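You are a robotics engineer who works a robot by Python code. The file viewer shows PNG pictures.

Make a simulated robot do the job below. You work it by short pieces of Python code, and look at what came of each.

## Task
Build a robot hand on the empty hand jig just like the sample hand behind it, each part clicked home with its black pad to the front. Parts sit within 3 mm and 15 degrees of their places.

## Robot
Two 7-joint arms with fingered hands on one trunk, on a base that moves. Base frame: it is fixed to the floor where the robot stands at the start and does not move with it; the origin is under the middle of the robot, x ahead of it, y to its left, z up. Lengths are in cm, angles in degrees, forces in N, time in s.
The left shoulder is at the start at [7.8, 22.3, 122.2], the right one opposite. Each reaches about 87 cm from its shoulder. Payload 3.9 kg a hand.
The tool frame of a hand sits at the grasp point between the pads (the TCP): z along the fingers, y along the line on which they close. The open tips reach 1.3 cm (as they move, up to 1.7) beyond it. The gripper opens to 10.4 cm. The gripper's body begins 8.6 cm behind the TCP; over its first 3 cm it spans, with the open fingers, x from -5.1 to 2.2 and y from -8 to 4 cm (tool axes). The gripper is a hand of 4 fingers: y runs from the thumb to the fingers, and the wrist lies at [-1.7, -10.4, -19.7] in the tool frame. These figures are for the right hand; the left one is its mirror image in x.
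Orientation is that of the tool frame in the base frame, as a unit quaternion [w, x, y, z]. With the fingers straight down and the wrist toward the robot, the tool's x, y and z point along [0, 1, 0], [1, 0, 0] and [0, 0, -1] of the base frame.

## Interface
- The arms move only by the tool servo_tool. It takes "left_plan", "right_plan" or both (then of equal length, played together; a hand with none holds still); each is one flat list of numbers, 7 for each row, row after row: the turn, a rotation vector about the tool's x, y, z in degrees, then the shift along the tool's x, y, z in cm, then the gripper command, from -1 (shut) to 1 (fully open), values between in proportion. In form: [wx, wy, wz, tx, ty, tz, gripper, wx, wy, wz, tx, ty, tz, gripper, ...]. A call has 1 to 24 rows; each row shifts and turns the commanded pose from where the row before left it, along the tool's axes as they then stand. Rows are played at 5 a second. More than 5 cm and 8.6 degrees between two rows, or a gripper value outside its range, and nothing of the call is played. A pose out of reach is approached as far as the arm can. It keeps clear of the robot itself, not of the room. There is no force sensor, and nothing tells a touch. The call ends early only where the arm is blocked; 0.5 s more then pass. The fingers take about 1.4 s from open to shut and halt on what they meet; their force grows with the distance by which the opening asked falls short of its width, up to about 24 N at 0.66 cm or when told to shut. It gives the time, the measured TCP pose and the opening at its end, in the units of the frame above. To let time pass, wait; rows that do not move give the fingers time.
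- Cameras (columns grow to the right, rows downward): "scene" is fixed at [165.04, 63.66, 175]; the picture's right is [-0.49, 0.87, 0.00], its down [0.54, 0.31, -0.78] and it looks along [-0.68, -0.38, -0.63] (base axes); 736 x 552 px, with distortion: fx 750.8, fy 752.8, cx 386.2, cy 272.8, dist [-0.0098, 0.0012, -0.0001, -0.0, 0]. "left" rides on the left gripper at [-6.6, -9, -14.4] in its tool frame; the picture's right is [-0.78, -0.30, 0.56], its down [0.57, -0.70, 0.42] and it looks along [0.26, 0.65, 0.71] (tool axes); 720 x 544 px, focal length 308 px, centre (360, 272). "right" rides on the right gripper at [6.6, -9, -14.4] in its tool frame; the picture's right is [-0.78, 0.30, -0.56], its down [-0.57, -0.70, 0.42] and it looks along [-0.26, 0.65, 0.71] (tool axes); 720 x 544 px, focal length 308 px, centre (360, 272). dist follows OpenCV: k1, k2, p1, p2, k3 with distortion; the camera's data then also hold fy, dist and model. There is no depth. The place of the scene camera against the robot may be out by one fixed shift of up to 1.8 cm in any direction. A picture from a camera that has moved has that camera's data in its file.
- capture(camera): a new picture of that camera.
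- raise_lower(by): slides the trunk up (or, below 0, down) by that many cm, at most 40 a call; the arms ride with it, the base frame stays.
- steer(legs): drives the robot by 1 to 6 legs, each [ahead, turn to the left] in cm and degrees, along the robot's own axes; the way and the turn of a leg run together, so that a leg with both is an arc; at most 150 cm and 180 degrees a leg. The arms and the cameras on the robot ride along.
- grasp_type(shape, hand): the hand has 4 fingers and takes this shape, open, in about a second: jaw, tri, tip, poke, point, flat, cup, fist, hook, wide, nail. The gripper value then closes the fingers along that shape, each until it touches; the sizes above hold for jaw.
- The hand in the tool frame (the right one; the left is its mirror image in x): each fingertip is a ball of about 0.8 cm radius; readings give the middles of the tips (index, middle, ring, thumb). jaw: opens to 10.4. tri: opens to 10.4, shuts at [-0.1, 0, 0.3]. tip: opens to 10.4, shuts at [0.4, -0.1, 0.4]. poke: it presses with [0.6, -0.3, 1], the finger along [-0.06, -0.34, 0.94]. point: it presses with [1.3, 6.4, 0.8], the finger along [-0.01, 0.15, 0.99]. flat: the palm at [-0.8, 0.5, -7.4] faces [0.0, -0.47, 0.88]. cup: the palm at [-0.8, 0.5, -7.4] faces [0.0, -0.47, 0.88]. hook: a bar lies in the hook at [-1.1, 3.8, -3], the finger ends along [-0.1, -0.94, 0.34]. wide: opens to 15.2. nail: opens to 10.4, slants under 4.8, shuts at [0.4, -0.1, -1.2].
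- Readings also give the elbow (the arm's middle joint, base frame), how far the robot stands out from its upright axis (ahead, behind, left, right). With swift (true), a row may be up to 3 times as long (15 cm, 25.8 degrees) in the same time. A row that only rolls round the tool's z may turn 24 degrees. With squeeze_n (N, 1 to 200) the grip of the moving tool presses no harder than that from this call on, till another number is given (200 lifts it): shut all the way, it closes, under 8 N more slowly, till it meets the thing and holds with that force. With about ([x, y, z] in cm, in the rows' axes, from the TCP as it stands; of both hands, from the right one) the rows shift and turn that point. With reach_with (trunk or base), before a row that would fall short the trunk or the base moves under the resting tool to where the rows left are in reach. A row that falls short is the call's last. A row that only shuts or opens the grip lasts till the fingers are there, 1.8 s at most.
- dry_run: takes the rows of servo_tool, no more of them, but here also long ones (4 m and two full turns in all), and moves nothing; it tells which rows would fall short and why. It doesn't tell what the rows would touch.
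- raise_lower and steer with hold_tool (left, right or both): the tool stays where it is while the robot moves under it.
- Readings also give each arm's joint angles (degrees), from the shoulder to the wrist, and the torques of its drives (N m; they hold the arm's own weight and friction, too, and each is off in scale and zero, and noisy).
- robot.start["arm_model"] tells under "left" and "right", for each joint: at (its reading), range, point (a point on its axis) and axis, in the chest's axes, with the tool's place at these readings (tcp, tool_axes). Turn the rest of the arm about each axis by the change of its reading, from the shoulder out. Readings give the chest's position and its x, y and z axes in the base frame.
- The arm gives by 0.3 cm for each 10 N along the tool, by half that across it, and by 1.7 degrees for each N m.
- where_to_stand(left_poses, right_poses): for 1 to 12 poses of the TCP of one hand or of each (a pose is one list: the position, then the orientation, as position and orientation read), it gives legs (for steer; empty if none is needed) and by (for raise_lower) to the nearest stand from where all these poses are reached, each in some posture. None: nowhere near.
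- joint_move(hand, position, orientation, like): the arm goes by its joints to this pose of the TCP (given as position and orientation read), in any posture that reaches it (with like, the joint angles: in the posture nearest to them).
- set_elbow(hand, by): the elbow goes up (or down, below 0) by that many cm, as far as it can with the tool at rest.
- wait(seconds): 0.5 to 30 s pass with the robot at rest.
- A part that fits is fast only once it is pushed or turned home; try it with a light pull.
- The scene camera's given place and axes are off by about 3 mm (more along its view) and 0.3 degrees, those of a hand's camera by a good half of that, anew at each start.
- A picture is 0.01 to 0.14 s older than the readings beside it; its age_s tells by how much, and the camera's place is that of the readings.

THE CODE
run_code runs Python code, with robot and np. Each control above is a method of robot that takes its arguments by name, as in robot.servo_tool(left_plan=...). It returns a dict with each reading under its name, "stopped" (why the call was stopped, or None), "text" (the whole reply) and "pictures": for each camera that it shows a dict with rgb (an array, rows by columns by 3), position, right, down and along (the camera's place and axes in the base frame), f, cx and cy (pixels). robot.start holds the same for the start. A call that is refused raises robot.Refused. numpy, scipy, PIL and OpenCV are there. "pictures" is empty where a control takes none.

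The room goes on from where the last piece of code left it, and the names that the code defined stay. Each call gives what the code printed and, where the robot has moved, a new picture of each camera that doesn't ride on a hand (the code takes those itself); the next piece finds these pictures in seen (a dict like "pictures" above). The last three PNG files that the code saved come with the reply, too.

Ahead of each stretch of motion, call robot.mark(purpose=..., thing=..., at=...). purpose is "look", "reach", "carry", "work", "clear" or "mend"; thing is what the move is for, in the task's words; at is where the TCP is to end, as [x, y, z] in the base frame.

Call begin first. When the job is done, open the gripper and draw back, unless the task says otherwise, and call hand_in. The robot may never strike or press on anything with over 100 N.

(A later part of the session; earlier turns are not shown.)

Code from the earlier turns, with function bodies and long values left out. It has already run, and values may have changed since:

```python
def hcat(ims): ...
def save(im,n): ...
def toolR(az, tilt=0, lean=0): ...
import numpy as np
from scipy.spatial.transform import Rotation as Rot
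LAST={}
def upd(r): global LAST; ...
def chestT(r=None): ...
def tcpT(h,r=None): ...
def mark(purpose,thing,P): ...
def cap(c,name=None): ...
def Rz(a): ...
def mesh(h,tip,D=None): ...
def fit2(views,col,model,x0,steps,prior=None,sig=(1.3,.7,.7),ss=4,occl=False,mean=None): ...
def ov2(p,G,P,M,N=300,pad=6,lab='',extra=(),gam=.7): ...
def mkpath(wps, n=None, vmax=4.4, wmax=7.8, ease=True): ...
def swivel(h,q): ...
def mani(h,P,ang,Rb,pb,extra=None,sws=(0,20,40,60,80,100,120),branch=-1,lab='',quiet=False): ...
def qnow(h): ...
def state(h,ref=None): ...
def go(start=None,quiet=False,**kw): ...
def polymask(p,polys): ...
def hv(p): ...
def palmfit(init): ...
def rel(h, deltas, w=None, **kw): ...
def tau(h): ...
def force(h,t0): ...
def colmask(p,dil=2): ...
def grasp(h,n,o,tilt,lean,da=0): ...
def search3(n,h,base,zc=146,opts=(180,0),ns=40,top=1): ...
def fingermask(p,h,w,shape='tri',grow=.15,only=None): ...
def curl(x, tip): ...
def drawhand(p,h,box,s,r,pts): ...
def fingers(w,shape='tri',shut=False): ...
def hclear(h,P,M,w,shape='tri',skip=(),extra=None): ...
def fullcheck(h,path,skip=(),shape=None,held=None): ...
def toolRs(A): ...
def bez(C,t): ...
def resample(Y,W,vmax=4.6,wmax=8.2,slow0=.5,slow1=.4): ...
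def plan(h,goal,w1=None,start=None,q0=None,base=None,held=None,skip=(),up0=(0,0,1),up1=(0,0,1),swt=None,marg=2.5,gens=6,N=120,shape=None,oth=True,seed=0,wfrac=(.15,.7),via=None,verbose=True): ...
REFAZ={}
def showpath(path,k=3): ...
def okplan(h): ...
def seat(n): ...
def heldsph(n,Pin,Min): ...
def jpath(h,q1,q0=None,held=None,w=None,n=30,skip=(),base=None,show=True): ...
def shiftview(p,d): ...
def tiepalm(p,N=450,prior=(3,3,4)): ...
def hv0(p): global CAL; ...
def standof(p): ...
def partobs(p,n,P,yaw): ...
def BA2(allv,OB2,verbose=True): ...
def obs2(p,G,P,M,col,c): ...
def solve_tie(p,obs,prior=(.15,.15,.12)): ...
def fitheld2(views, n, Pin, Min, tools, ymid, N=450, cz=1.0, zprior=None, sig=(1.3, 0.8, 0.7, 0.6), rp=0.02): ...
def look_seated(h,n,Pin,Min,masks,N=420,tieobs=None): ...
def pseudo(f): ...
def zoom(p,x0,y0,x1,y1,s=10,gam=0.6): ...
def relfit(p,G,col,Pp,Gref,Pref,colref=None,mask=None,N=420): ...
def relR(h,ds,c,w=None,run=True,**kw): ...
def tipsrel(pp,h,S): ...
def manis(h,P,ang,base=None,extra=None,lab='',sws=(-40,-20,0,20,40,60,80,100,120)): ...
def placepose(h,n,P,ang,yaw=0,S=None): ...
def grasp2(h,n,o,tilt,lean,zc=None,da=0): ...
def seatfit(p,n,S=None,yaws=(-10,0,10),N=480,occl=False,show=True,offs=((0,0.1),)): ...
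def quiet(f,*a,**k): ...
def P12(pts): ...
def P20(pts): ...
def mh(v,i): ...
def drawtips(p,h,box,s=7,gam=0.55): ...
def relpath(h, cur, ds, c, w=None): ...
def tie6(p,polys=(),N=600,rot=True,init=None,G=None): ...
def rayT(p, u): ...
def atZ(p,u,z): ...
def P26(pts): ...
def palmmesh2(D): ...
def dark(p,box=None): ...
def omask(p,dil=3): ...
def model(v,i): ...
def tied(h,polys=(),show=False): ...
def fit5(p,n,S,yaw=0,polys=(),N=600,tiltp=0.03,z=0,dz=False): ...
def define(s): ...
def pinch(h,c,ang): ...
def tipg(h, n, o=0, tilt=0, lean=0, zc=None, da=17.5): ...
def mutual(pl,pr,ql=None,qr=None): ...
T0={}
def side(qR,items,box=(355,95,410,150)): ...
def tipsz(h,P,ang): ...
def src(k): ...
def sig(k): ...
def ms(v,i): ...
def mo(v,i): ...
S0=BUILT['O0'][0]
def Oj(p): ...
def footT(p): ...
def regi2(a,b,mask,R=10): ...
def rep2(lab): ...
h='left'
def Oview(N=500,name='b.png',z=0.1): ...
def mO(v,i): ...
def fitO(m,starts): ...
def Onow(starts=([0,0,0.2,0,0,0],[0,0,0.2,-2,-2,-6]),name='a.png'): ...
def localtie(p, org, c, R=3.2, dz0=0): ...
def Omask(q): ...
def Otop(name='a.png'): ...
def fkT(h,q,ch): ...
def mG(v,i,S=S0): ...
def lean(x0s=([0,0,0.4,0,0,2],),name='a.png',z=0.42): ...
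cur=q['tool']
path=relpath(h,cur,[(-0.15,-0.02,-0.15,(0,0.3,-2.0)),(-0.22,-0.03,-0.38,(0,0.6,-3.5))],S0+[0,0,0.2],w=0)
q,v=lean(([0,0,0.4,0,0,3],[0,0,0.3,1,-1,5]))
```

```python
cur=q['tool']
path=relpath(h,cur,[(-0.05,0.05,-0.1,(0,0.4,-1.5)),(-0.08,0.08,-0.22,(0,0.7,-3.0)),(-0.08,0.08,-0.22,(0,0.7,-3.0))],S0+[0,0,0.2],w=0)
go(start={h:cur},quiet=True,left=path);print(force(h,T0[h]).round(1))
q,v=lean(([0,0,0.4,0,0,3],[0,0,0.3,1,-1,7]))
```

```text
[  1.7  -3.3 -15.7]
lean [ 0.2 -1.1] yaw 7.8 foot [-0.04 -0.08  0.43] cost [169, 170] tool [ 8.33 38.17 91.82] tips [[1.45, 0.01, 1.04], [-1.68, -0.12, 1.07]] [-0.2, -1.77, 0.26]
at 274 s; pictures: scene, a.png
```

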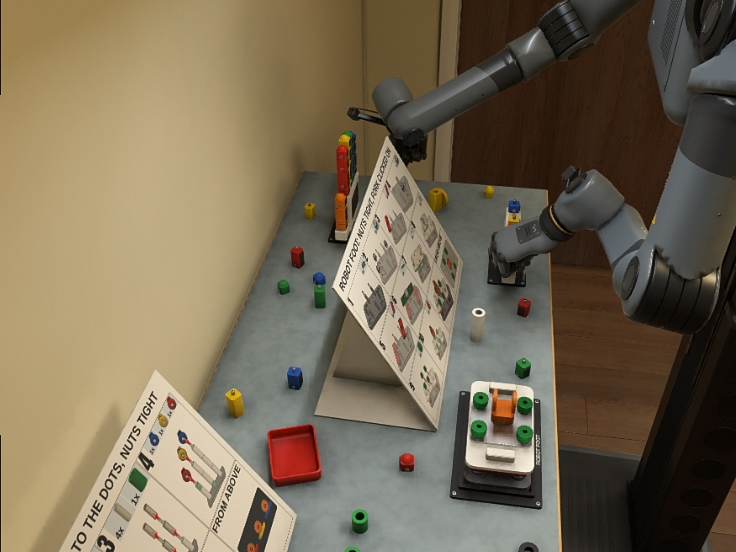

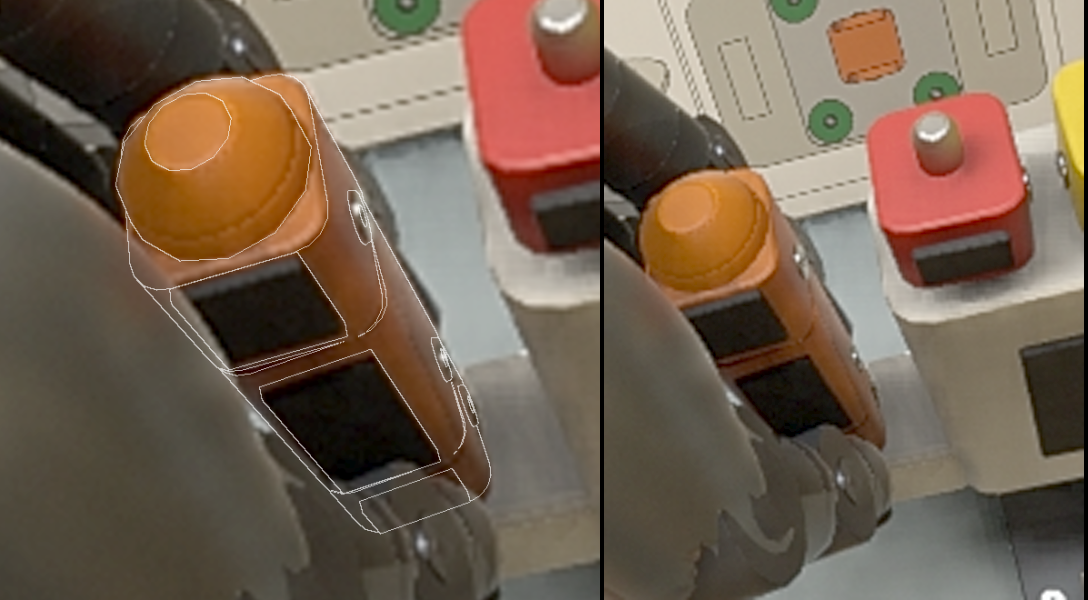

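```python
z1=q['tool'][0][2]
path=relpath(h,tcpT(h),[(0.03,0,0.45,(0,0,2.0)),(0.05,-0.03,0.85,(0,0,4.5))],S0+[0,0,0.2],w=0)
go(quiet=True,left=path);F=force(h,T0[h]);print(F.round(1));q,v=lean(([0,0,0.4,0,0,7],),None)
for k in range(2):
    if F[2]<2.6 and q['tool'][0][2]-z1<0.4:
        rel(h,[(0,0,0.17)]);F=force(h,T0[h]);print(F.round(1));q,v=lean(([0,0,0.5,0,0,7],))
```

```text
[ 0.9 -0.8 -3.3]
lean [ 0.1 -1. ] yaw -1.4 foot [-0.04 -0.04  0.43] cost [180] tool [ 8.21 38.02 92.  ] tips [[1.37, -0.02, 1.2], [-1.77, 0.04, 1.2]] [0.22, -1.66, 0.2]
[ 1.3  0.5 -1.9]
lean [ 0.3 -0.6] yaw -1.8 foot [-0.05 -0.05  0.53] cost [167] tool [ 8.23 38.   92.11] tips [[1.38, -0.04, 1.31], [-1.87, 0.09, 1.27]] [0.33, -1.74, 0.22]
[ 0.1  0.3 -1.4]
lean [-0.6 -0.7] yaw -6.7 foot [-0.07 -0.04  0.72] cost [286] tool [ 8.2  38.06 92.28] tips [[1.36, 0.02, 1.48], [-1.72, 0.06, 1.5]] [0.18, -1.61, 0.2]
at 276 s; pictures: scene, a.png
```

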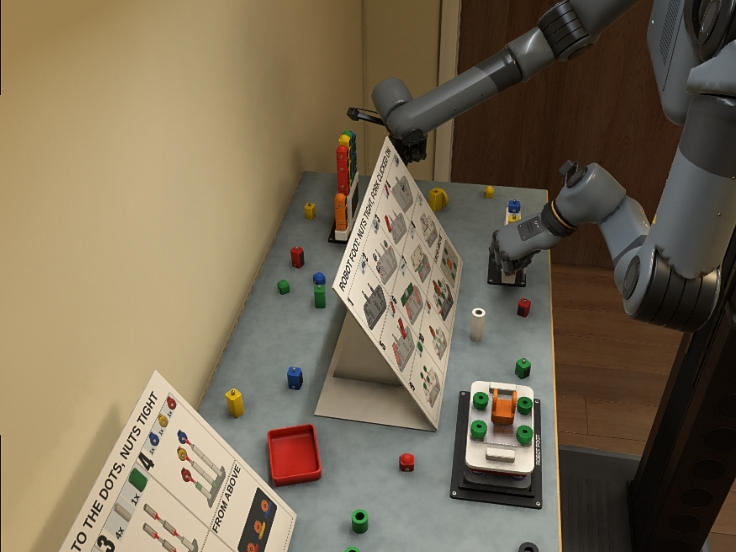

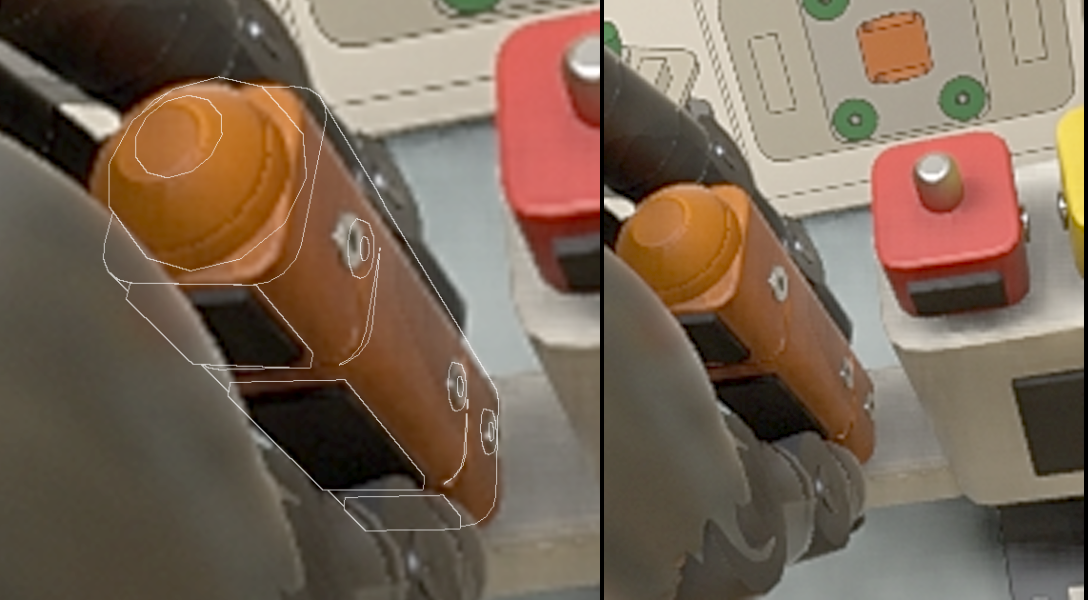

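```python
base=chestT();cL=S0+[-0.07,0,1.25];cR=S0+[-0.07,0,6.5]
gr=near360(pinchat('right',cR,180,0,0,-4),-199);print(gr)
manis('right',*gr,sws=(20,40,60,80,100,120))
for ll in (-45,-55,-65):
  for tl in (-6,):
    gl=pinchat('left',cL,0,0,tl,ll);D=hclear('left',gl[0],toolR(*gl[1]),3.0,'tip',skip=('O0','O1','O3'))
    gr1=pinchat('right',S0+[-0.07,0,4.7],180,0,0,-4)
    print(ll,gl[0].round(1),gl[1].round(0),'wrist',(gl[0]+toolR(*gl[1])@[1.7,-10.4,-19.7]).round(0),{k:round(v,1) for k,v in D.items() if v<4},'hands',round(pairclr(gl,gr,None,None,base,1.5,3.0)[0],1),round(pairclr(gl,gr1,None,None,base,1.5,3.0)[0],1))
    mani('left',*gl,*base,sws=(-20,0,20,40,60))
```

```text
(array([ 8.25, 37.98, 97.51]), array([-199.04,   -1.3 ,   -3.78]))
- r [-199.04   -1.3    -3.78]  20:9.6ca/7 40:9.6ca/18 60:9.6ca/32 80:9.6ca/34 100:9.6ca/34 120:9.6ca/32
       20 [   7.   16.  -45.  107.   55. -108. -105.]
       40 [ 17.  27. -54. 108.  67. -97. -99.]
       60 [ 31.  36. -68. 110.  80. -83. -94.]
       80 [ 45.  40. -82. 110.  90. -71. -93.]
       100 [  65.   39. -101.  110.  105.  -54.  -96.]
       120 [  80.   33. -115.  108.  121.  -42. -103.]
+ r [-199.04   -1.3    -3.78]  20:5.9ca/6 40:5.2ca/19 60:4.9ca/32 80:4.9ca/47 100:5.3ca/39 120:6.5ca/18
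       20 [   6.   13.  -31.   89. -133.  109.   53.]
       40 [  18.   26.  -48.   88. -114.   96.   61.]
       60 [ 32.  34. -66.  87. -97.  83.  65.]
       80 [ 48.  38. -86.  88. -81.  68.  65.]
       100 [  65.   37. -108.   89.  -61.   54.   59.]
       120 [  81.   31. -129.   92.  -35.   41.   46.]
-45 [ 8.3 38.1 91.9] [ 27.  13. -44.] wrist [ -4.  50. 106.] {'tubes': 3.7, 'loose': 3.3, 'built': 0.1} hands 0.8 -0.2
 l [ 26.67  12.84 -43.84]  -20:3.7tu/33 0:3.7tu/31 20:3.7tu/16 40:3.7tu/1 60:3.7tu/1
-55 [ 8.3 38.1 91.8] [ 32.  20. -53.] wrist [ -4.  52. 104.] {'tubes': 2.6, 'loose': 2.4, 'built': 0.1} hands 1.5 0.3
 l [ 32.19  20.21 -52.56]  -20:2.6tu/30 0:2.6tu/1 40:2.6tu/1 60:2.6tu/11
-65 [ 8.3 38.1 91.7] [ 41.  31. -61.] wrist [ -4.  54. 101.] {'table': 3.7, 'tubes': 2.0, 'loose': 1.6, 'built': 0.1} hands 2.2 0.7
 l [ 41.29  31.08 -60.61]  -20:2.0tu/30 20:2.0tu/38 40:2.0tu/26 60:2.0tu/29
at 276 s; pictures: none, as the robot has not moved
```

```python
print(qnow('left').round(0),swivel('left',qnow('left')),state('left',20))
for ll,tl in ((-55,-6),(-55,-14),(-50,-6)):
    gl=pinchat('left',cL,0,0,tl,ll);manis('left',*gl,sws=(-30,-20,-10,0,10,20,40))
    s=state('left',20);M0=toolR(*s[1]);M1=toolR(*gl[1]);dR=Rot.from_matrix(M1@M0.T).as_rotvec()
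    path=[(s[0]+(gl[0]-s[0])*f,Rot.from_rotvec(dR*f).as_matrix()@M0,3.0) for f in np.arange(1,7)/6]
    qs=simcheck('left',qnow('left'),path,base,(s[0],M0,3.0),skip=('O0','O1','O3'));dry2(left=path)
    print((pinch('left',[0,0,0],gl[1])[0]*0+gl[0]+handsph('left',(np.zeros(3),M1),w=1.5)[0][[0,32]]-S0).round(2))
```

```text
[  8.  30. -88. 104. -28. -75. 124.] 22.633748698062288 (array([ 8.14, 37.95, 92.32]), array([ 18.48,   3.97, -16.31]), 0)
- l [ 32.19  20.21 -52.56]  -30:2.3se/26 -20:2.6tu/30 -10:2.6tu/1 0:2.6tu/1 40:2.6tu/1
       -30 [-40.   8. -40.  99. -10.  -9.  70.]
       -20 [-36.  13. -39.  91. -66.  -1. 132.]
       -10 [-28.  24. -45.  90. -91.  -6. 171.]
       0 [-25.  27. -48.  91. -88. -10. 171.]
       40 [  11.   42.  -91.   92.  -67.  -40. -171.]
+ l [ 32.19  20.21 -52.56]  -30:2.6tu/22 -20:2.6tu/24 -10:2.6tu/11 0:2.6tu/1 10:2.6tu/6 20:2.6tu/19 40:2.6tu/25
       -30 [-40.   7. -30.  90. -91.   9. 150.]
       -20 [-37.  11. -35.  90. -84.   4. 148.]
       -10 [ -30.   21.  -37.   92. -123.    2. -161.]
       0 [ -28.   25.  -36.   98. -163.    8. -116.]
       10 [-19.  33. -47. 106. 158.  18. -66.]
       20 [ -9.  39. -58. 109. 145.  26. -45.]
       40 [  8.  44. -78. 110. 139.  39. -23.]
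 left 6 rows err 0.02 comfort 0.0 end [-22.  29. -52.  91. -85. -13. 172.] sw 3.0 arm {'tubes': 2.6, 'built': 1.1} hand {'loose': 2.43, 'built': -0.06} held 
dry: every row is in reach | 
[[ 1.19  0.06  1.28]
 [-1.58 -0.22  1.28]]
- l [ 33.47  13.68 -55.05]  -30:3.5tu/1 -20:3.5tu/13 -10:3.5tu/1 20:3.5tu/1 40:3.5tu/8
       -30 [ -35.   17.  -32.   95. -163.   -1. -125.]
       -20 [ -32.   20.  -39.   90. -126.   -9. -159.]
       -10 [ -26.   25.  -49.   88. -106.  -18. -171.]
       20 [   2.   38.  -84.   89.  -74.  -45. -171.]
       40 [  20.   38. -106.   90.  -62.  -59. -164.]
+ l [ 33.47  13.68 -55.05]  -30:3.5tu/1 -20:3.5tu/13 -10:3.5tu/33 0:3.5tu/36 10:3.5tu/35 20:3.5tu/35 40:3.5tu/33
       -30 [-34.  18. -33. 102. 163.   6. -90.]
       -20 [-33.  20. -36. 104. 151.   9. -76.]
       -10 [-25.  28. -47. 108. 131.  20. -47.]
       0 [-19.  32. -54. 108. 127.  27. -37.]
       10 [-11.  36. -63. 109. 126.  35. -29.]
       20 [ -1.  39. -73. 109. 127.  43. -21.]
       40 [ 17.  40. -92. 109. 131.  57.  -9.]
 left 6 rows err 4.63 comfort 0.0 end [-34.  21. -41.  89. -98. -12. 172.] sw -20.0 arm {'table': 5.0, 'tubes': 3.6, 'built': 1.2} hand {'loose': 2.1, 'built': -0.06} held 
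dry: left hand would fall short: row 6 (row 6: joint 7 at its end (1 is at the shoulder); short by 0.1 cm and 3.0 degrees; another posture of the arm reaches the last pose; with reach_with the robot looks for a place from which the rows are in reach) | 
[[ 1.16  0.2   1.38]
 [-1.55 -0.39  1.16]]
- l [ 29.1   16.21 -48.26]  -30:2.5se/27 -20:3.1tu/32 -10:3.1tu/32 0:3.1tu/22 10:3.1tu/12 20:3.1tu/6
       -30 [-39.   9. -42.  97. -35. -10.  93.]
       -20 [-34.  16. -44.  94. -57. -10. 124.]
       -10 [-29.  23. -49.  94. -66. -14. 140.]
       0 [-23.  28. -55.  94. -68. -19. 150.]
       10 [-14.  35. -65.  94. -66. -27. 160.]
       20 [ -6.  38. -73.  95. -64. -32. 166.]
+ l [ 29.1   16.21 -48.26]  -30:3.1tu/1 -20:3.1tu/17 -10:3.1tu/1 0:3.1tu/1 10:3.1tu/7 20:3.1tu/15 40:3.1tu/19
       -30 [ -38.   10.  -28.   95. -130.   10. -171.]
       -20 [ -35.   15.  -30.   97. -147.   10. -149.]
       -10 [ -33.   19.  -32.  100. -163.   12. -127.]
       0 [-22.  30. -44. 108. 163.  21. -79.]
       10 [-18.  34. -49. 109. 157.  25. -68.]
       20 [ -8.  39. -59. 110. 149.  32. -51.]
       40 [ 14.  43. -82. 112. 145.  47. -27.]
 left 6 rows err 0.0 comfort 0.0 end [  2.  41. -82.  95. -62. -38. 172.] sw 29.0 arm {'tubes': 3.1, 'built': 1.1} hand {'built': -0.06} held 
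dry: every row is in reach | 
[[ 1.19  0.05  1.28]
 [-1.58 -0.22  1.27]]
at 276 s; pictures: scene
```

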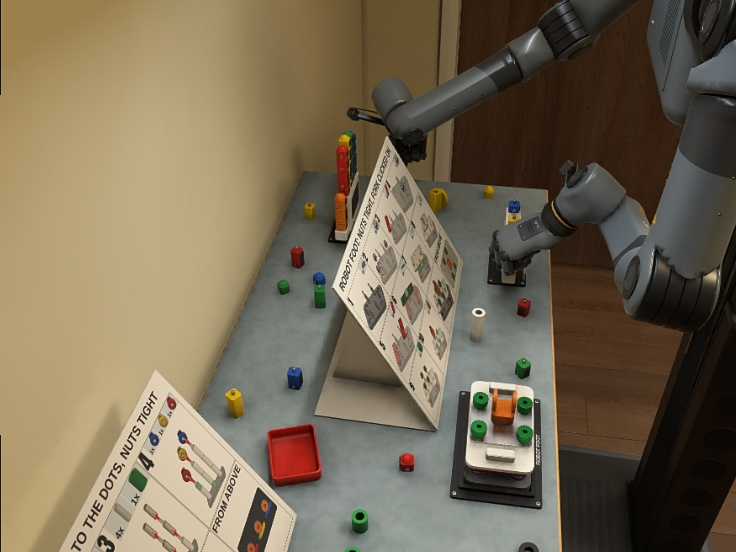

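```python
pG,vG,ts=see('right','G0')
ok=pick('right','G0',pG,vG,0,6,0,w=3.0,zc=1.3)
```

```text
G0 [ 32.25   4.27 -85.74   1.6 ] dev 0.0 18.1
 right 4 rows; ik err 0.01 comfort 29.0 end q [ 30.  26. -48.  49.  22. -82. 133.] sw 49.0 {'table': 3.8, 'sample': 4.3, 'tubes': 5.6}
   hand {'table': 0.22, 'loose': 0.74} 
dry: every row is in reach | 
G0 [ 32.19   4.31 -85.6    1.6 ] dev 0.0 16.1
grip error in tool [0.05 0.24 0.09] yaw 0.1 [[0.86, 2.11, 0.49], [-1.07, -0.34, -4.57], [-2.99, -0.75, -5.44], [0.04, -2.29, 0.29]]
tips [0.79 1.31 0.43] [-0.41 -1.39  0.18] w 1.53
held G0 d [-0.21  0.12  0.  ] [  0.3  -0.1 -19.6] costs [(22, -20), (23, -18), (25, -1)] | bottom rel seat [ 23.84 -24.97 -11.3 ] rot [ -1.7  -2.  113.8]
 in hand: shift [-0.17  0.09  0.  ] turn [ 2.1  0.3 19.5] tips in part [[1.29, -0.24, 1.17], [-1.53, 0.51, 1.7]]
at 278 s; pictures: scene, a.png
```

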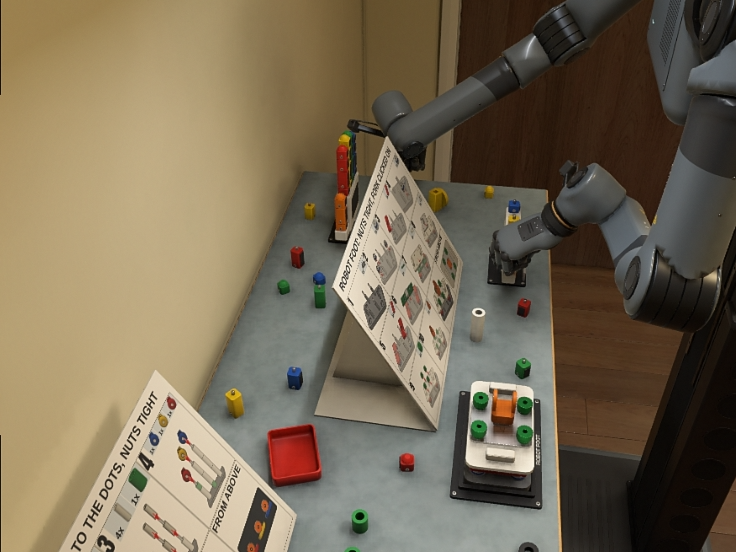

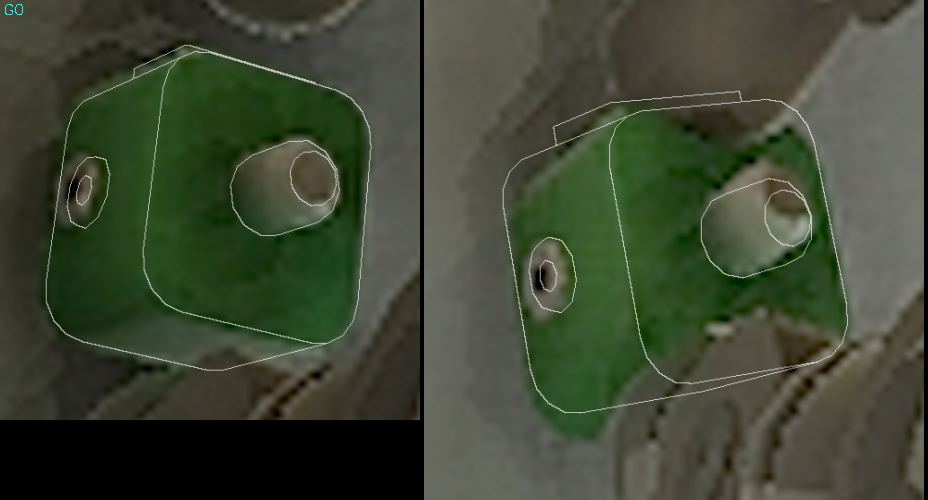

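```python
p=hv(cap('right'));n,Pin,Min=HELD['right']
a,b,t=fitH('right',n,[polymask(p,hm('right'))],Pin,Min,p['tool'],pri=(2,2,6,0.01,0.01,0.01),show=True);inhand('right',n,a,b,Pin,Min);HELD['right']=(n,a,b);save(hcat(t+[zoom(p,300,270,410,380,s=4)]),'a.png')
```

```text
held G0 d [-0.06  0.04  0.  ] [15.  -4.1 14.8] costs [(12, 15), (12, 14), (12, 15)] | bottom rel seat [ 23.78 -24.63 -11.25] rot [  9.3 -15.3  97.9]
 in hand: shift [-0.14 -0.32 -0.01] turn [  4.6  14.2 -15.4] tips in part [[1.31, 0.18, 1.5], [-1.65, 0.16, 1.27]]
at 278 s; pictures: a.png
```

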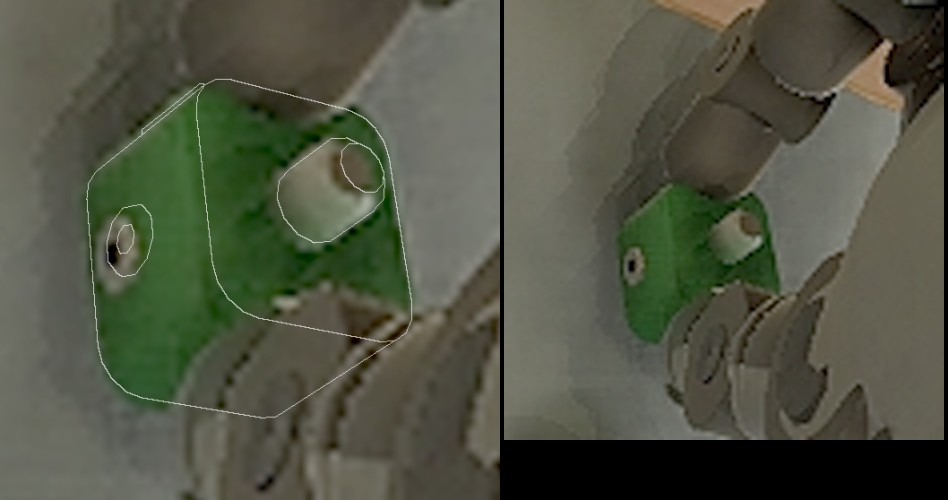

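```python
define('''
def tipalign(h,o):
    # turn the held part's estimate so that its depth axis lies on the line between the two tips
    n,a,b=HELD[h];ft=np.array(LAST[h+'_fingertips']);u=ft[0]-ft[3];u/=np.linalg.norm(u);x=b[:,0]*(1 if o==0 else -1)
    ax=np.cross(x,u);R=Rot.from_rotvec(ax/np.linalg.norm(ax)*np.arcsin(np.linalg.norm(ax))).as_matrix();c=a+b@[0,0,1.0]
    return n,c-R@b@[0,0,1.0],R@b
''')
n,a,b=tipalign('right',0);inhand('right',n,a,b,*HELD['right'][1:])
a2,b2,t=fitH('right',n,[polymask(p,hm('right'))],a,b,p['tool'],pri=(2,2,6,0.1,0.1,0.1),show=True);inhand('right',n,a2,b2,a,b);HELD['right']=(n,a2,b2);save(hcat(t),'a.png')
pth=carryplan('right',hover=2.0,azref=-199,swt=70,gens=8)
print(okplan('right'),rowclr('right',pth,skip=('G0',),key=None));print(mutual(None,pth).round(0));dry2(right=pth)
```

```text
in hand: shift [0.03 0.07 0.01] turn [ 0.  -4.3  0.5] tips in part [[1.34, 0.17, 1.4], [-1.62, 0.17, 1.4]]
held G0 d [-0.    0.05  0.04] [ 3.4 -1.6 -0.1] costs [(12, 0), (12, 0), (12, 1)] | bottom rel seat [ 23.76 -24.66 -11.29] rot [  8.9 -14.8  98.3]
 in hand: shift [-0.04 -0.03  0.03] turn [-0.1  3.7 -0.1] tips in part [[1.29, 0.2, 1.51], [-1.67, 0.19, 1.32]]
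plan right 16 rows cost 299.4 {'err': 6.81, 'arm': 0.6, 'hand': 0.12, 'handmin': 1.12, 'comfort': 0.0, 'sw': -117.0, 'len': 43.0} [  83.  -23.  147.   65.  -97. -101.  172.]
   from [-105.    6.   -2.] to [-204.  -10.   -0.]
(32,5,92|-113,4,-3) > (31,7,96|-128,3,-4) > (29,10,98|-144,1,-6) > (27,13,100|-159,-1,-6) > (24,16,101|-174,-3,-6) > (19,21,102|170,-6,-5) > (12,27,102|159,-8,-2) > (9,29,100|156,-10,-0)
False [1.6, 3.5, 5.8, 6.1, 6.3, 6.5, 6.9, 7.4, 7.9, 8.6, 7.7, 7.3, 5.8, 2.7, 1.8, 1.2]
arms apart: min 10.2 at row 15 end 10.2
[20. 20. 20. 19. 19. 23. 23. 22. 17. 12. 19. 16. 14. 13. 11. 10.]
dry: right hand would fall short: row 8, 9, 10, 11, 12, 13, 14, 15 (row 8: joint 3, 7 at its end (1 is at the shoulder); short by 0.7 cm and 3.0 degrees; another posture of the arm reaches the last pose; with reach_with the robot looks for a place from which the rows are in reach) |
at 278 s; pictures: scene, a.png
```

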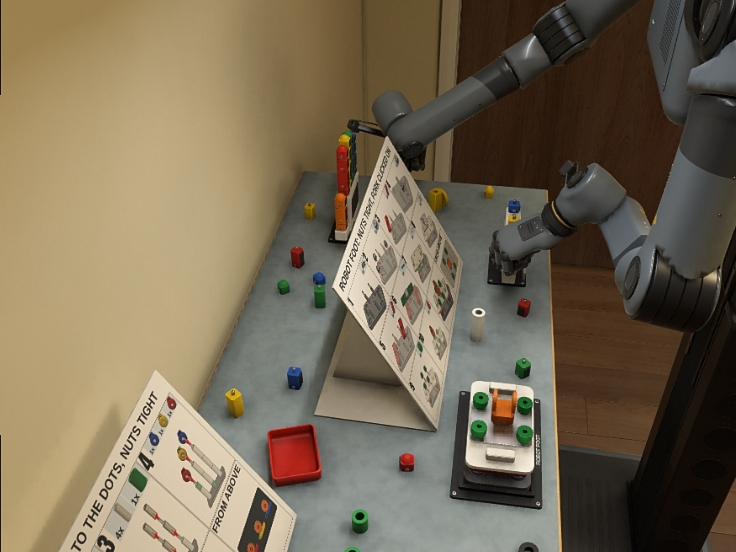

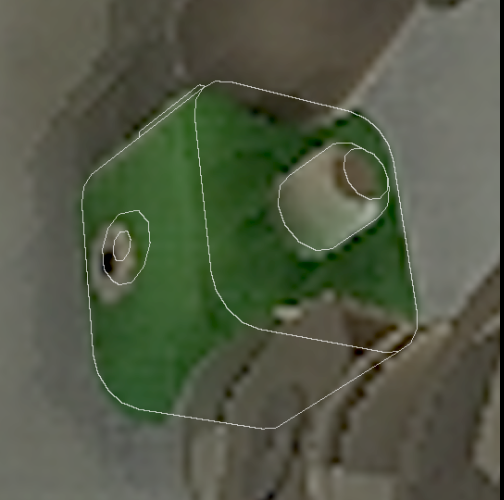

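```python
pth=carryplan('right',hover=2.0,azref=156,swt=70,gens=8)
print(okplan('right'),rowclr('right',pth,skip=('G0',),key=None));print(mutual(None,pth).round(0));dry2(right=pth)
qs=simcheck('right',qnow('right'),[(P,M,2) for P,M,w in pth],chestT(),(*tcpT('right'),2),skip=('G0',),held=HELD['right'])
for q_ in qs[::4]: print(q_.round(0),round(float(swivel('right',q_))))
```

```text
plan right 34 rows cost 47.5 {'err': 0.01, 'arm': 3.2, 'hand': 0.12, 'handmin': 1.12, 'comfort': 24.0, 'sw': 67.0, 'len': 43.0} [ 27.  45. -59.  89. -87.  91.  60.]
   from [-105.    6.   -2.] to [156. -10.  -0.]
(31,5,91|-96,4,-2) > (29,6,94|-80,1,-1) > (27,6,96|-64,-2,-1) > (26,7,97|-48,-4,-1) > (24,8,98|-32,-6,-1) > (23,9,99|-16,-8,-1) > (21,10,99|1,-9,-1) > (20,12,100|17,-11,-0) > (19,13,101|33,-12,-0) > (17,15,101|49,-12,-0) > (16,16,102|66,-13,-0) > (15,18,103|82,-13,-0) > (14,20,103|98,-12,-0) > (12,23,103|115,-12,-0) > (11,25,103|131,-11,-0) > (9,28,102|147,-10,-0) > (9,29,100|156,-10,-0)
True [1.6, 3.2, 3.1, 3.9, 4.0, 4.4, 4.9, 5.5, 6.0, 6.5, 6.9, 7.3, 7.8, 8.2, 8.7, 9.2, 9.7, 10.1, 10.6, 11.1, 11.4, 10.4, 9.4, 8.4, 7.4, 6.5, 5.7, 5.0, 4.2, 3.6, 3.2, 2.8, 2.1, 1.2]
arms apart: min 4.1 at row 33 end 4.1
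[20. 21. 20. 19. 17. 16. 15. 14. 14. 15. 16. 15. 15. 15. 15. 16. 17. 18. 20. 20. 19. 18. 17. 16. 14. 13. 12. 11.  9.  8.  7.  5.  4.  4.]
dry: every row is in reach | 
 right 34 rows err 0.01 comfort 25.0 end [ 29.  46. -61.  89. -86.  89.  60.] sw 69.0 arm {'sample': 3.2, 'built': 4.4} hand {'table': 1.13, 'loose': 1.27, 'built': 1.24} held {'table': 2.2, 'tubes': 3.6, 'loose': 2.9, 'built': 0.9}
[ 27.  29. -47.  59.  21. -87. 132.] 51
[ 16.  46. -52.  92.   9. -87. 120.] 64
[  9.  62. -59. 109.  -4. -69. 110.] 78
[  3.  76. -61. 114. -23. -42. 106.] 96
[-10.  79. -43. 108. -55.  -5. 114.] 102
[-16.  69. -27. 102. -58.  31.  89.] 88
[ -1.  67. -36.  98. -62.  56.  78.] 84
[ 16.  61. -47.  95. -73.  75.  71.] 77
[ 28.  48. -60.  91. -84.  88.  62.] 70
at 278 s; pictures: scene
```

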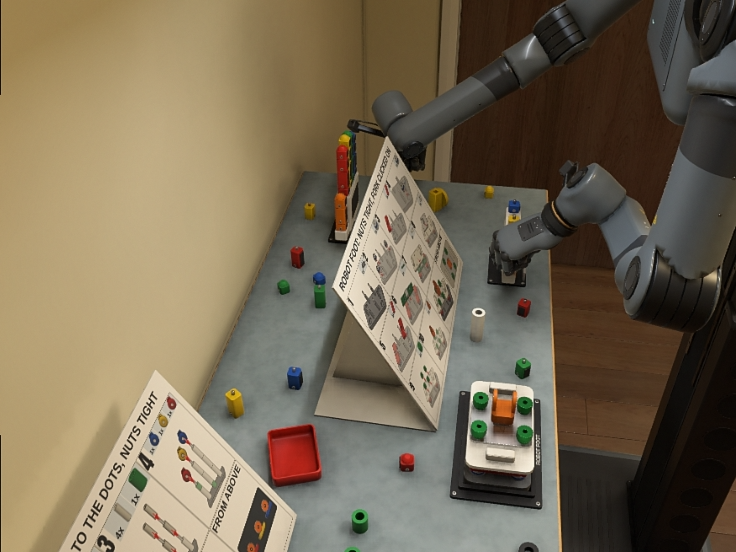

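```python
off=q['tool'][0]-tcpT('left')[0]
mark('clear',label('O0'),tcpT('left')[0]);rel('left',[(0,0,-0.25,0),(0,0,-0.25,3.2)])
gl=pinchat('left',S0+[-0.07,0,1.25],0,0,-6,-53);s=state('left',20);M0=toolR(*s[1]);M1=toolR(*gl[1]);dR=Rot.from_matrix(M1@M0.T).as_rotvec()
pl=[(s[0]+(gl[0]-off-s[0])*f,Rot.from_rotvec(dR*f).as_matrix()@M0,3.2) for f in (1-np.cos(np.pi*np.arange(1,11)/10))/2]
print(rowclr('left',pl,skip=('O0','O1','O3'),key=None));simcheck('left',qnow('left'),pl,chestT(),(s[0],M0,3.2),skip=('O0','O1','O3'))
d=mutual(pl,pth)
if dry2(left=pl,right=pth) and d.min()>4:
    mark('carry',label('G0'),pth[-1][0]);REFAZ['right']=156;REFAZ['left']=30
    go(left=pl,right=pth)
    cur=measure('right',second='left',skip='O')
```

```text
[-0.1, -0.1, -0.1, -0.1, -0.0, -0.0, 0.0, 0.0, 0.1, 0.1]
 left 10 rows err 0.01 comfort 0.0 end [ -9.  37. -69.  93. -71. -27. 172.] sw 18.0 arm {'tubes': 2.9, 'built': 1.0} hand {'built': -0.12} held 
arms apart: min 10.4 at row 33 end 10.4
dry: every row is in reach |  | 
left P[ 8.38 38.34 91.95] ang[ 30.5  18.4 -50.9] w3.11 sw21 q[ -7.  38. -71.  94. -70. -28. 172.] zc145.9 {'tubes': 2.8, 'built': 2.1} err[0.22 0.29 0.12] [-0.  -0.1 -0.2]
right P[  8.51  29.11 100.48] ang[155.9  -9.9  -0.8] w1.46 sw69 q[ 28.  47. -60.  90. -86.  90.  60.] zc145.9 {'built': 4.4} err[-0.09 -0.1   0.29] [ 0.4  0.1 -0.3]
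tie [ 0.12  0.01 -0.02] [ 0.  -0.1  0.1] sd [0.07 0.07 0.12] {'jbl': [0.0, -0.0], 'jbr': [-0.1, 0.1], 'B0': [-0.2, 0.1], 'palm': [0.3, -0.2]} tool [  8.65  29.18 100.38]
tie [-0.08  0.03 -0.17] [-0.2  0.1 -0. ] sd [0.04 0.05 0.05] {'jfl': [-0.0, -0.0], 'R0': [-0.3, -0.0], 'Y0': [-0.2, -0.1], 'B0': [0.0, 0.3], 'palm': [1.5, 0.2]} tool [ 8.32 38.35 91.77]
held G0 d [ 0.23 -0.05  0.02] [-0.6 -1.9  9. ] costs [(97, 9), (98, 9), (98, 9)] | bottom rel seat [-0.02 -0.23  2.16] rot [ 1.   0.6 -9.3]
 in hand: shift [ 0.22 -0.04  0.02] turn [-0.6 -0.5 -9.2] tips in part [[1.23, 0.16, 1.53], [-1.68, 0.14, 1.25]]
at 288 s; pictures: scene, a.png
```

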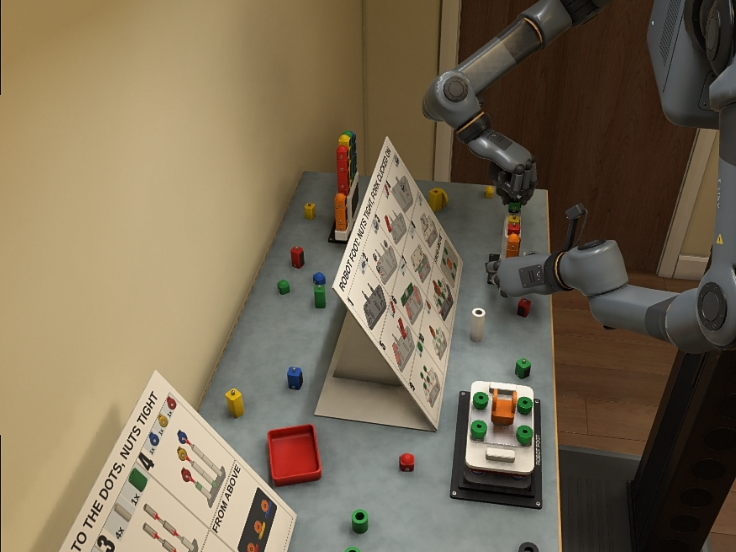

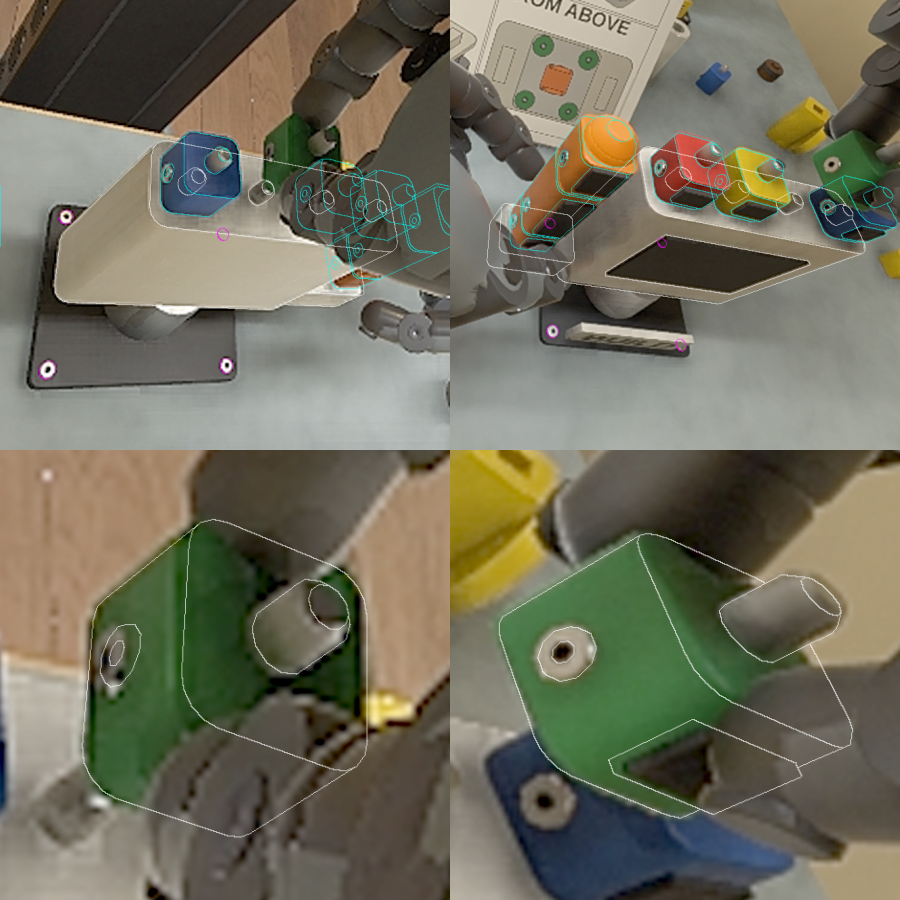

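```python
over('right',cur,z=0.9)
cur=measure('right',second='left',skip='O')
```

```text
tie [ 0.25  0.04 -0.01] [-0.1  0.   0.1] sd [0.08 0.06 0.12] {'jbl': [-0.0, -0.1], 'jbr': [-0.2, 0.0], 'B0': [-0.2, 0.1], 'palm': [0.6, -0.0]} tool [ 8.64 29.58 99.11]
tie [-0.09  0.04 -0.16] [-0.2 -0.1  0. ] sd [0.05 0.06 0.06] {'jfl': [-0.0, -0.1], 'R0': [-0.4, 0.0], 'Y0': [-0.1, -0.2], 'palm': [1.1, 0.4]} tool [ 8.29 38.35 91.79]
held G0 d [0.01 0.03 0.03] [-2.2 -1.1 -3.7] costs [(64, -4), (64, -4), (65, -3)] | bottom rel seat [-0.06  0.13  0.86] rot [2.1 1.8 3.9]
 in hand: shift [-0.03  0.09  0.04] turn [-2.2 -1.7  3.5] tips in part [[1.2, 0.08, 1.53], [-1.71, 0.24, 1.34]]
at 289 s; pictures: scene, a.png
```

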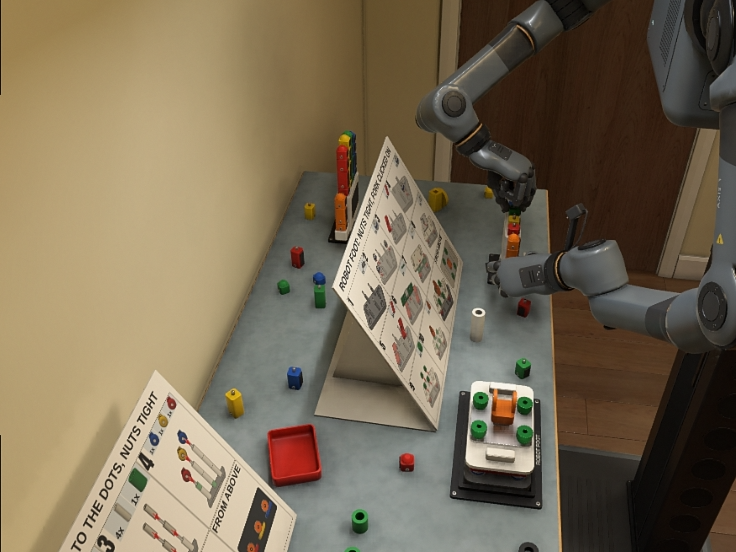

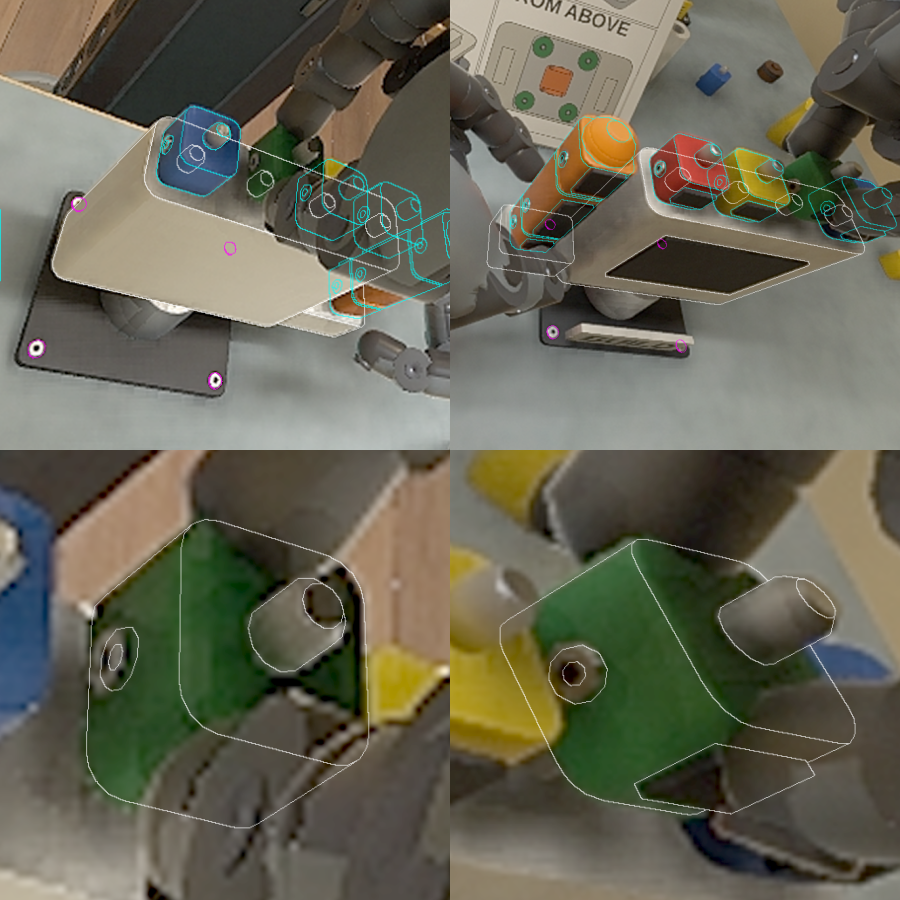

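```python
h='right';n,a,b=HELD[h]
a=a-np.array([-0.03,0.09,0.04])/2;b=b@Rot.from_rotvec(np.array([2.2,1.7,-3.5])/2,degrees=True).as_matrix();HELD[h]=(n,a,b)
F=put(h,cur,0,zend=0.15)
cur,yaw,d=onpeg(h,second='left',yaws=(-4,0,4),skip='O')
```

```text
put 6 rows {'built': 0.62} force [ 0.1 -0.3 -2.1] [0.79, 1.31, 0.43] [0.03, -1.51, 0.27]
on peg G0 pos [ 0.01 -0.05  0.11] tilt [-0.4  1.3] yaw 0.9 [(43, np.float64(0.9)), (43, np.float64(-0.1)), (44, np.float64(0.6))] tips [0.79, 1.31, 0.43] [0.03, -1.51, 0.27]
at 290 s; pictures: scene, a.png
```

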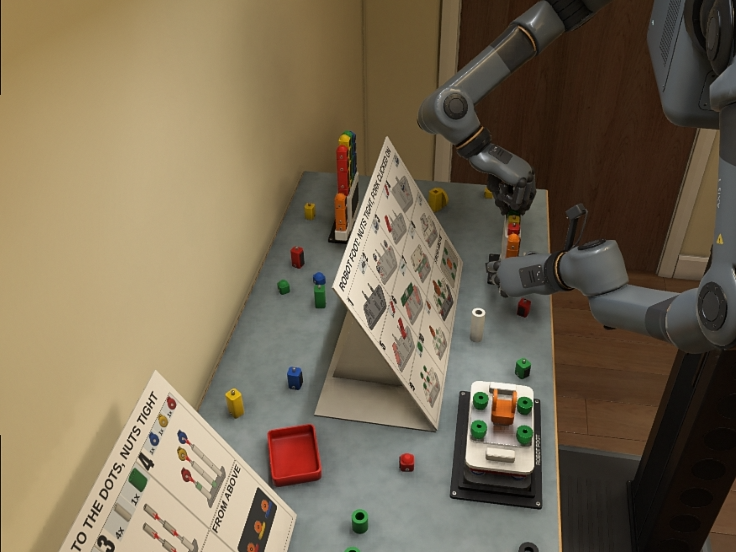

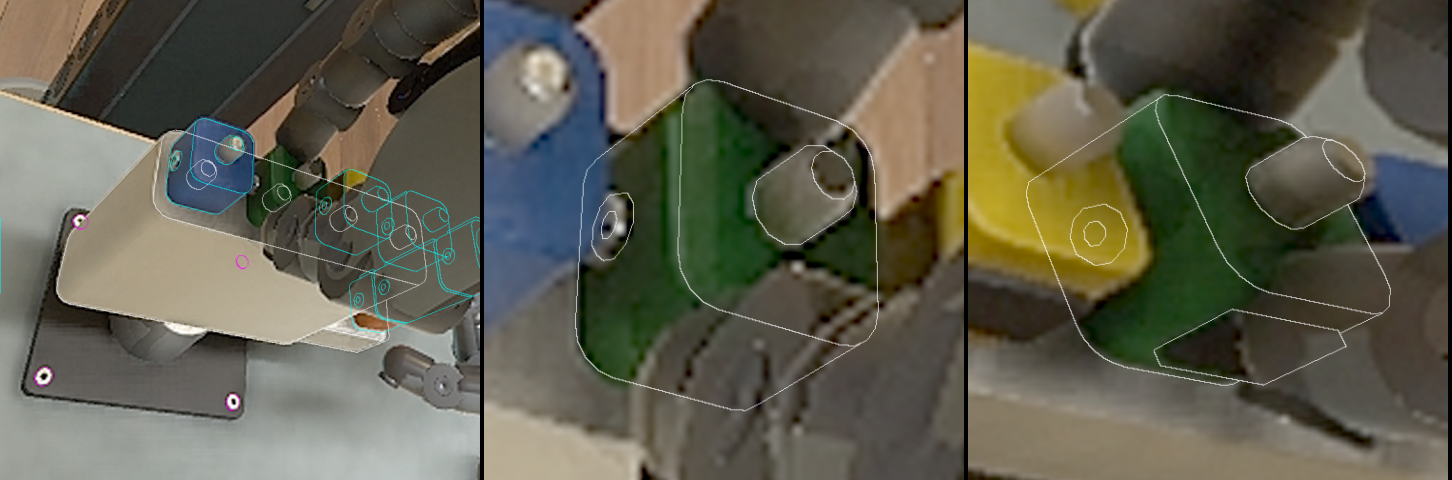

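```python
define('''
def studdz(a,b,X,Xref,r=0.45):
    ref=np.mean([regi(a,b,patch(a,x,0.6)) for x in Xref],0);return dzof(a,b,X,r,ref)
''')
aL=tieall('left',skip='O',show=False);XG=seat('G0')+[0,0,2.15];XR=[BUILT['Y0'][0]+[0,0,2.0],BUILT['R0'][0]+[0,0,2.0]]
mark('work',label('G0'),tcpT(h)[0]-[0,0,0.15]);tot=0
for d in (0.3,0.22,0.2,0.15):
    rel(h,[(0,0,-d)]);tot+=d;F=force(h,T0[h]);p=hv(cap('left'));s=studdz(aL,p,XG,XR);print(round(tot,2),F.round(1),s,LAST['right_fingertips'][3])
    if s[0]<-0.11 or F[2]<-15: break
pG1=p
```

```text
0.3 [ 0.2 -0.2 -5.4] (-0.1, -0.01) [0.01, -1.39, 0.09]
0.52 [ 0.1  0.4 -9.7] (-0.13, -0.0) [0.01, -1.39, 0.09]
at 291 s; pictures: scene
```

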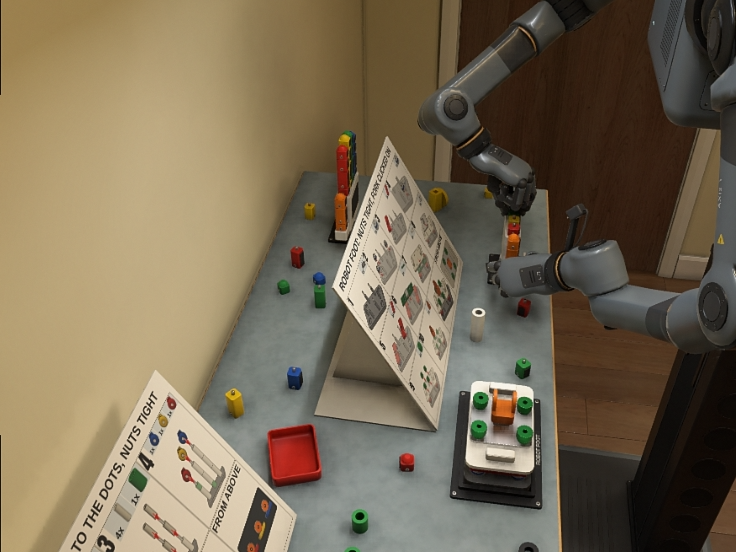

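```python
for d in (-0.18,0.72,0.17,0.12):
    rel(h,[(0,0,d*0.55),(0,0,d)] if d>0.4 else [(0,0,d)]);F=force(h,T0[h]);p=hv(cap('left'));s=studdz(aL,p,XG,XR);print(d,F.round(1),s,LAST['right_fingertips'][3])
    if d>0 and (F[2]>2.6 or s[0]>0.1): break
```

```text
-0.18 [ -0.    1.3 -12.1] (-0.13, -0.02) [0.01, -1.39, 0.09]
0.72 [ 1.  -3.9  0.1] (-0.12, -0.02) [0.01, -1.39, 0.09]
0.17 [ 0.9 -4.8  2.8] (-0.12, -0.02) [0.01, -1.39, 0.09]
at 292 s; pictures: scene
```

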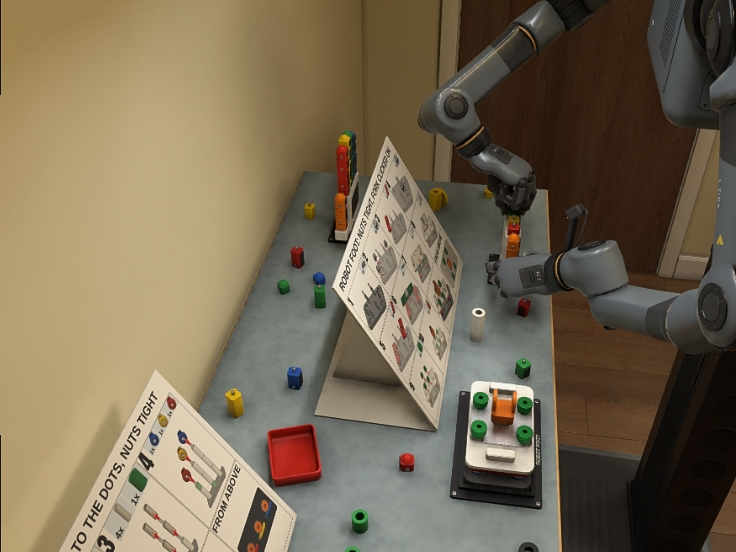

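```python
release(h,0.9,w=3.3);print(studdz(aL,hv(cap('left')),XG,XR))
qL=tieall('left',skip='O',show=False);mL=thumbopen('left',bare(qL))
def fitO2(views,x0,N=500,name='a.png',z=0.35):
    v,c=fit2(views,'O',mO,x0,[0.04]*3+[.4,.4,1.],prior=(20,20,2,0.01,0.01,0.003),sig=(3,2,1.3,0.8),ss=4,mean=np.array([-0.02,-0.03,z,0,0,0.]))
    _,P_,M_=mO(v,0);top=P_+M_@[0,0,6.2];print('thumb',v.round(2),round(c),'at tip',(top-S0).round(2))
    if name: save(hcat([ov2(p,*mO(v,0),N=N,pad=10,gam=0.65) for p in views]),name)
    return v,top
v,top=fitO2([mL],[0,0,0.35,0,0,-3])
gr=near360(pinchat('right',top+[-0.07,0,0],180+v[5]-5,0,-5,-4),161);print(gr)
offR=cur[0]-tcpT(h)[0];offR[2]=-0.1
s=state(h,161);path=mkpath([s,(s[0]+[0,0,2.6],s[1],3.3),((s[0]+gr[0])/2+[0,0,3.8],(s[1]+gr[1])/2,3.3),(gr[0]+[0,0,3.3],gr[1],3.3)],n=7)
print(rowclr(h,path,key=None));simcheck(h,qnow(h),path,chestT(),(*tcpT(h),3.3));mutual(None,path)
```

```text
pull was [ 1.2 -5.6  2.9] opening 3.26
(-0.13, -0.06)
thumb [-0.06 -0.02  0.48 -0.9  -1.19  4.73] 231 at tip [-0.19  0.08  6.68]
(array([ 8.09, 38.06, 97.68]), array([160.79,  -6.03,  -2.16]))
[0.6, 1.6, 2.4, 2.4, 2.3, 2.3, 1.9]
 right 7 rows err 0.01 comfort 22.0 end [ 34.  35. -64.  89. -92.  88.  67.] sw 60.0 arm {'card': 4.8, 'built': 4.2} hand {'built': 0.36} held 
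arms apart: min 4.2 at row 6 end 4.2
at 294 s; pictures: scene, a.png
```

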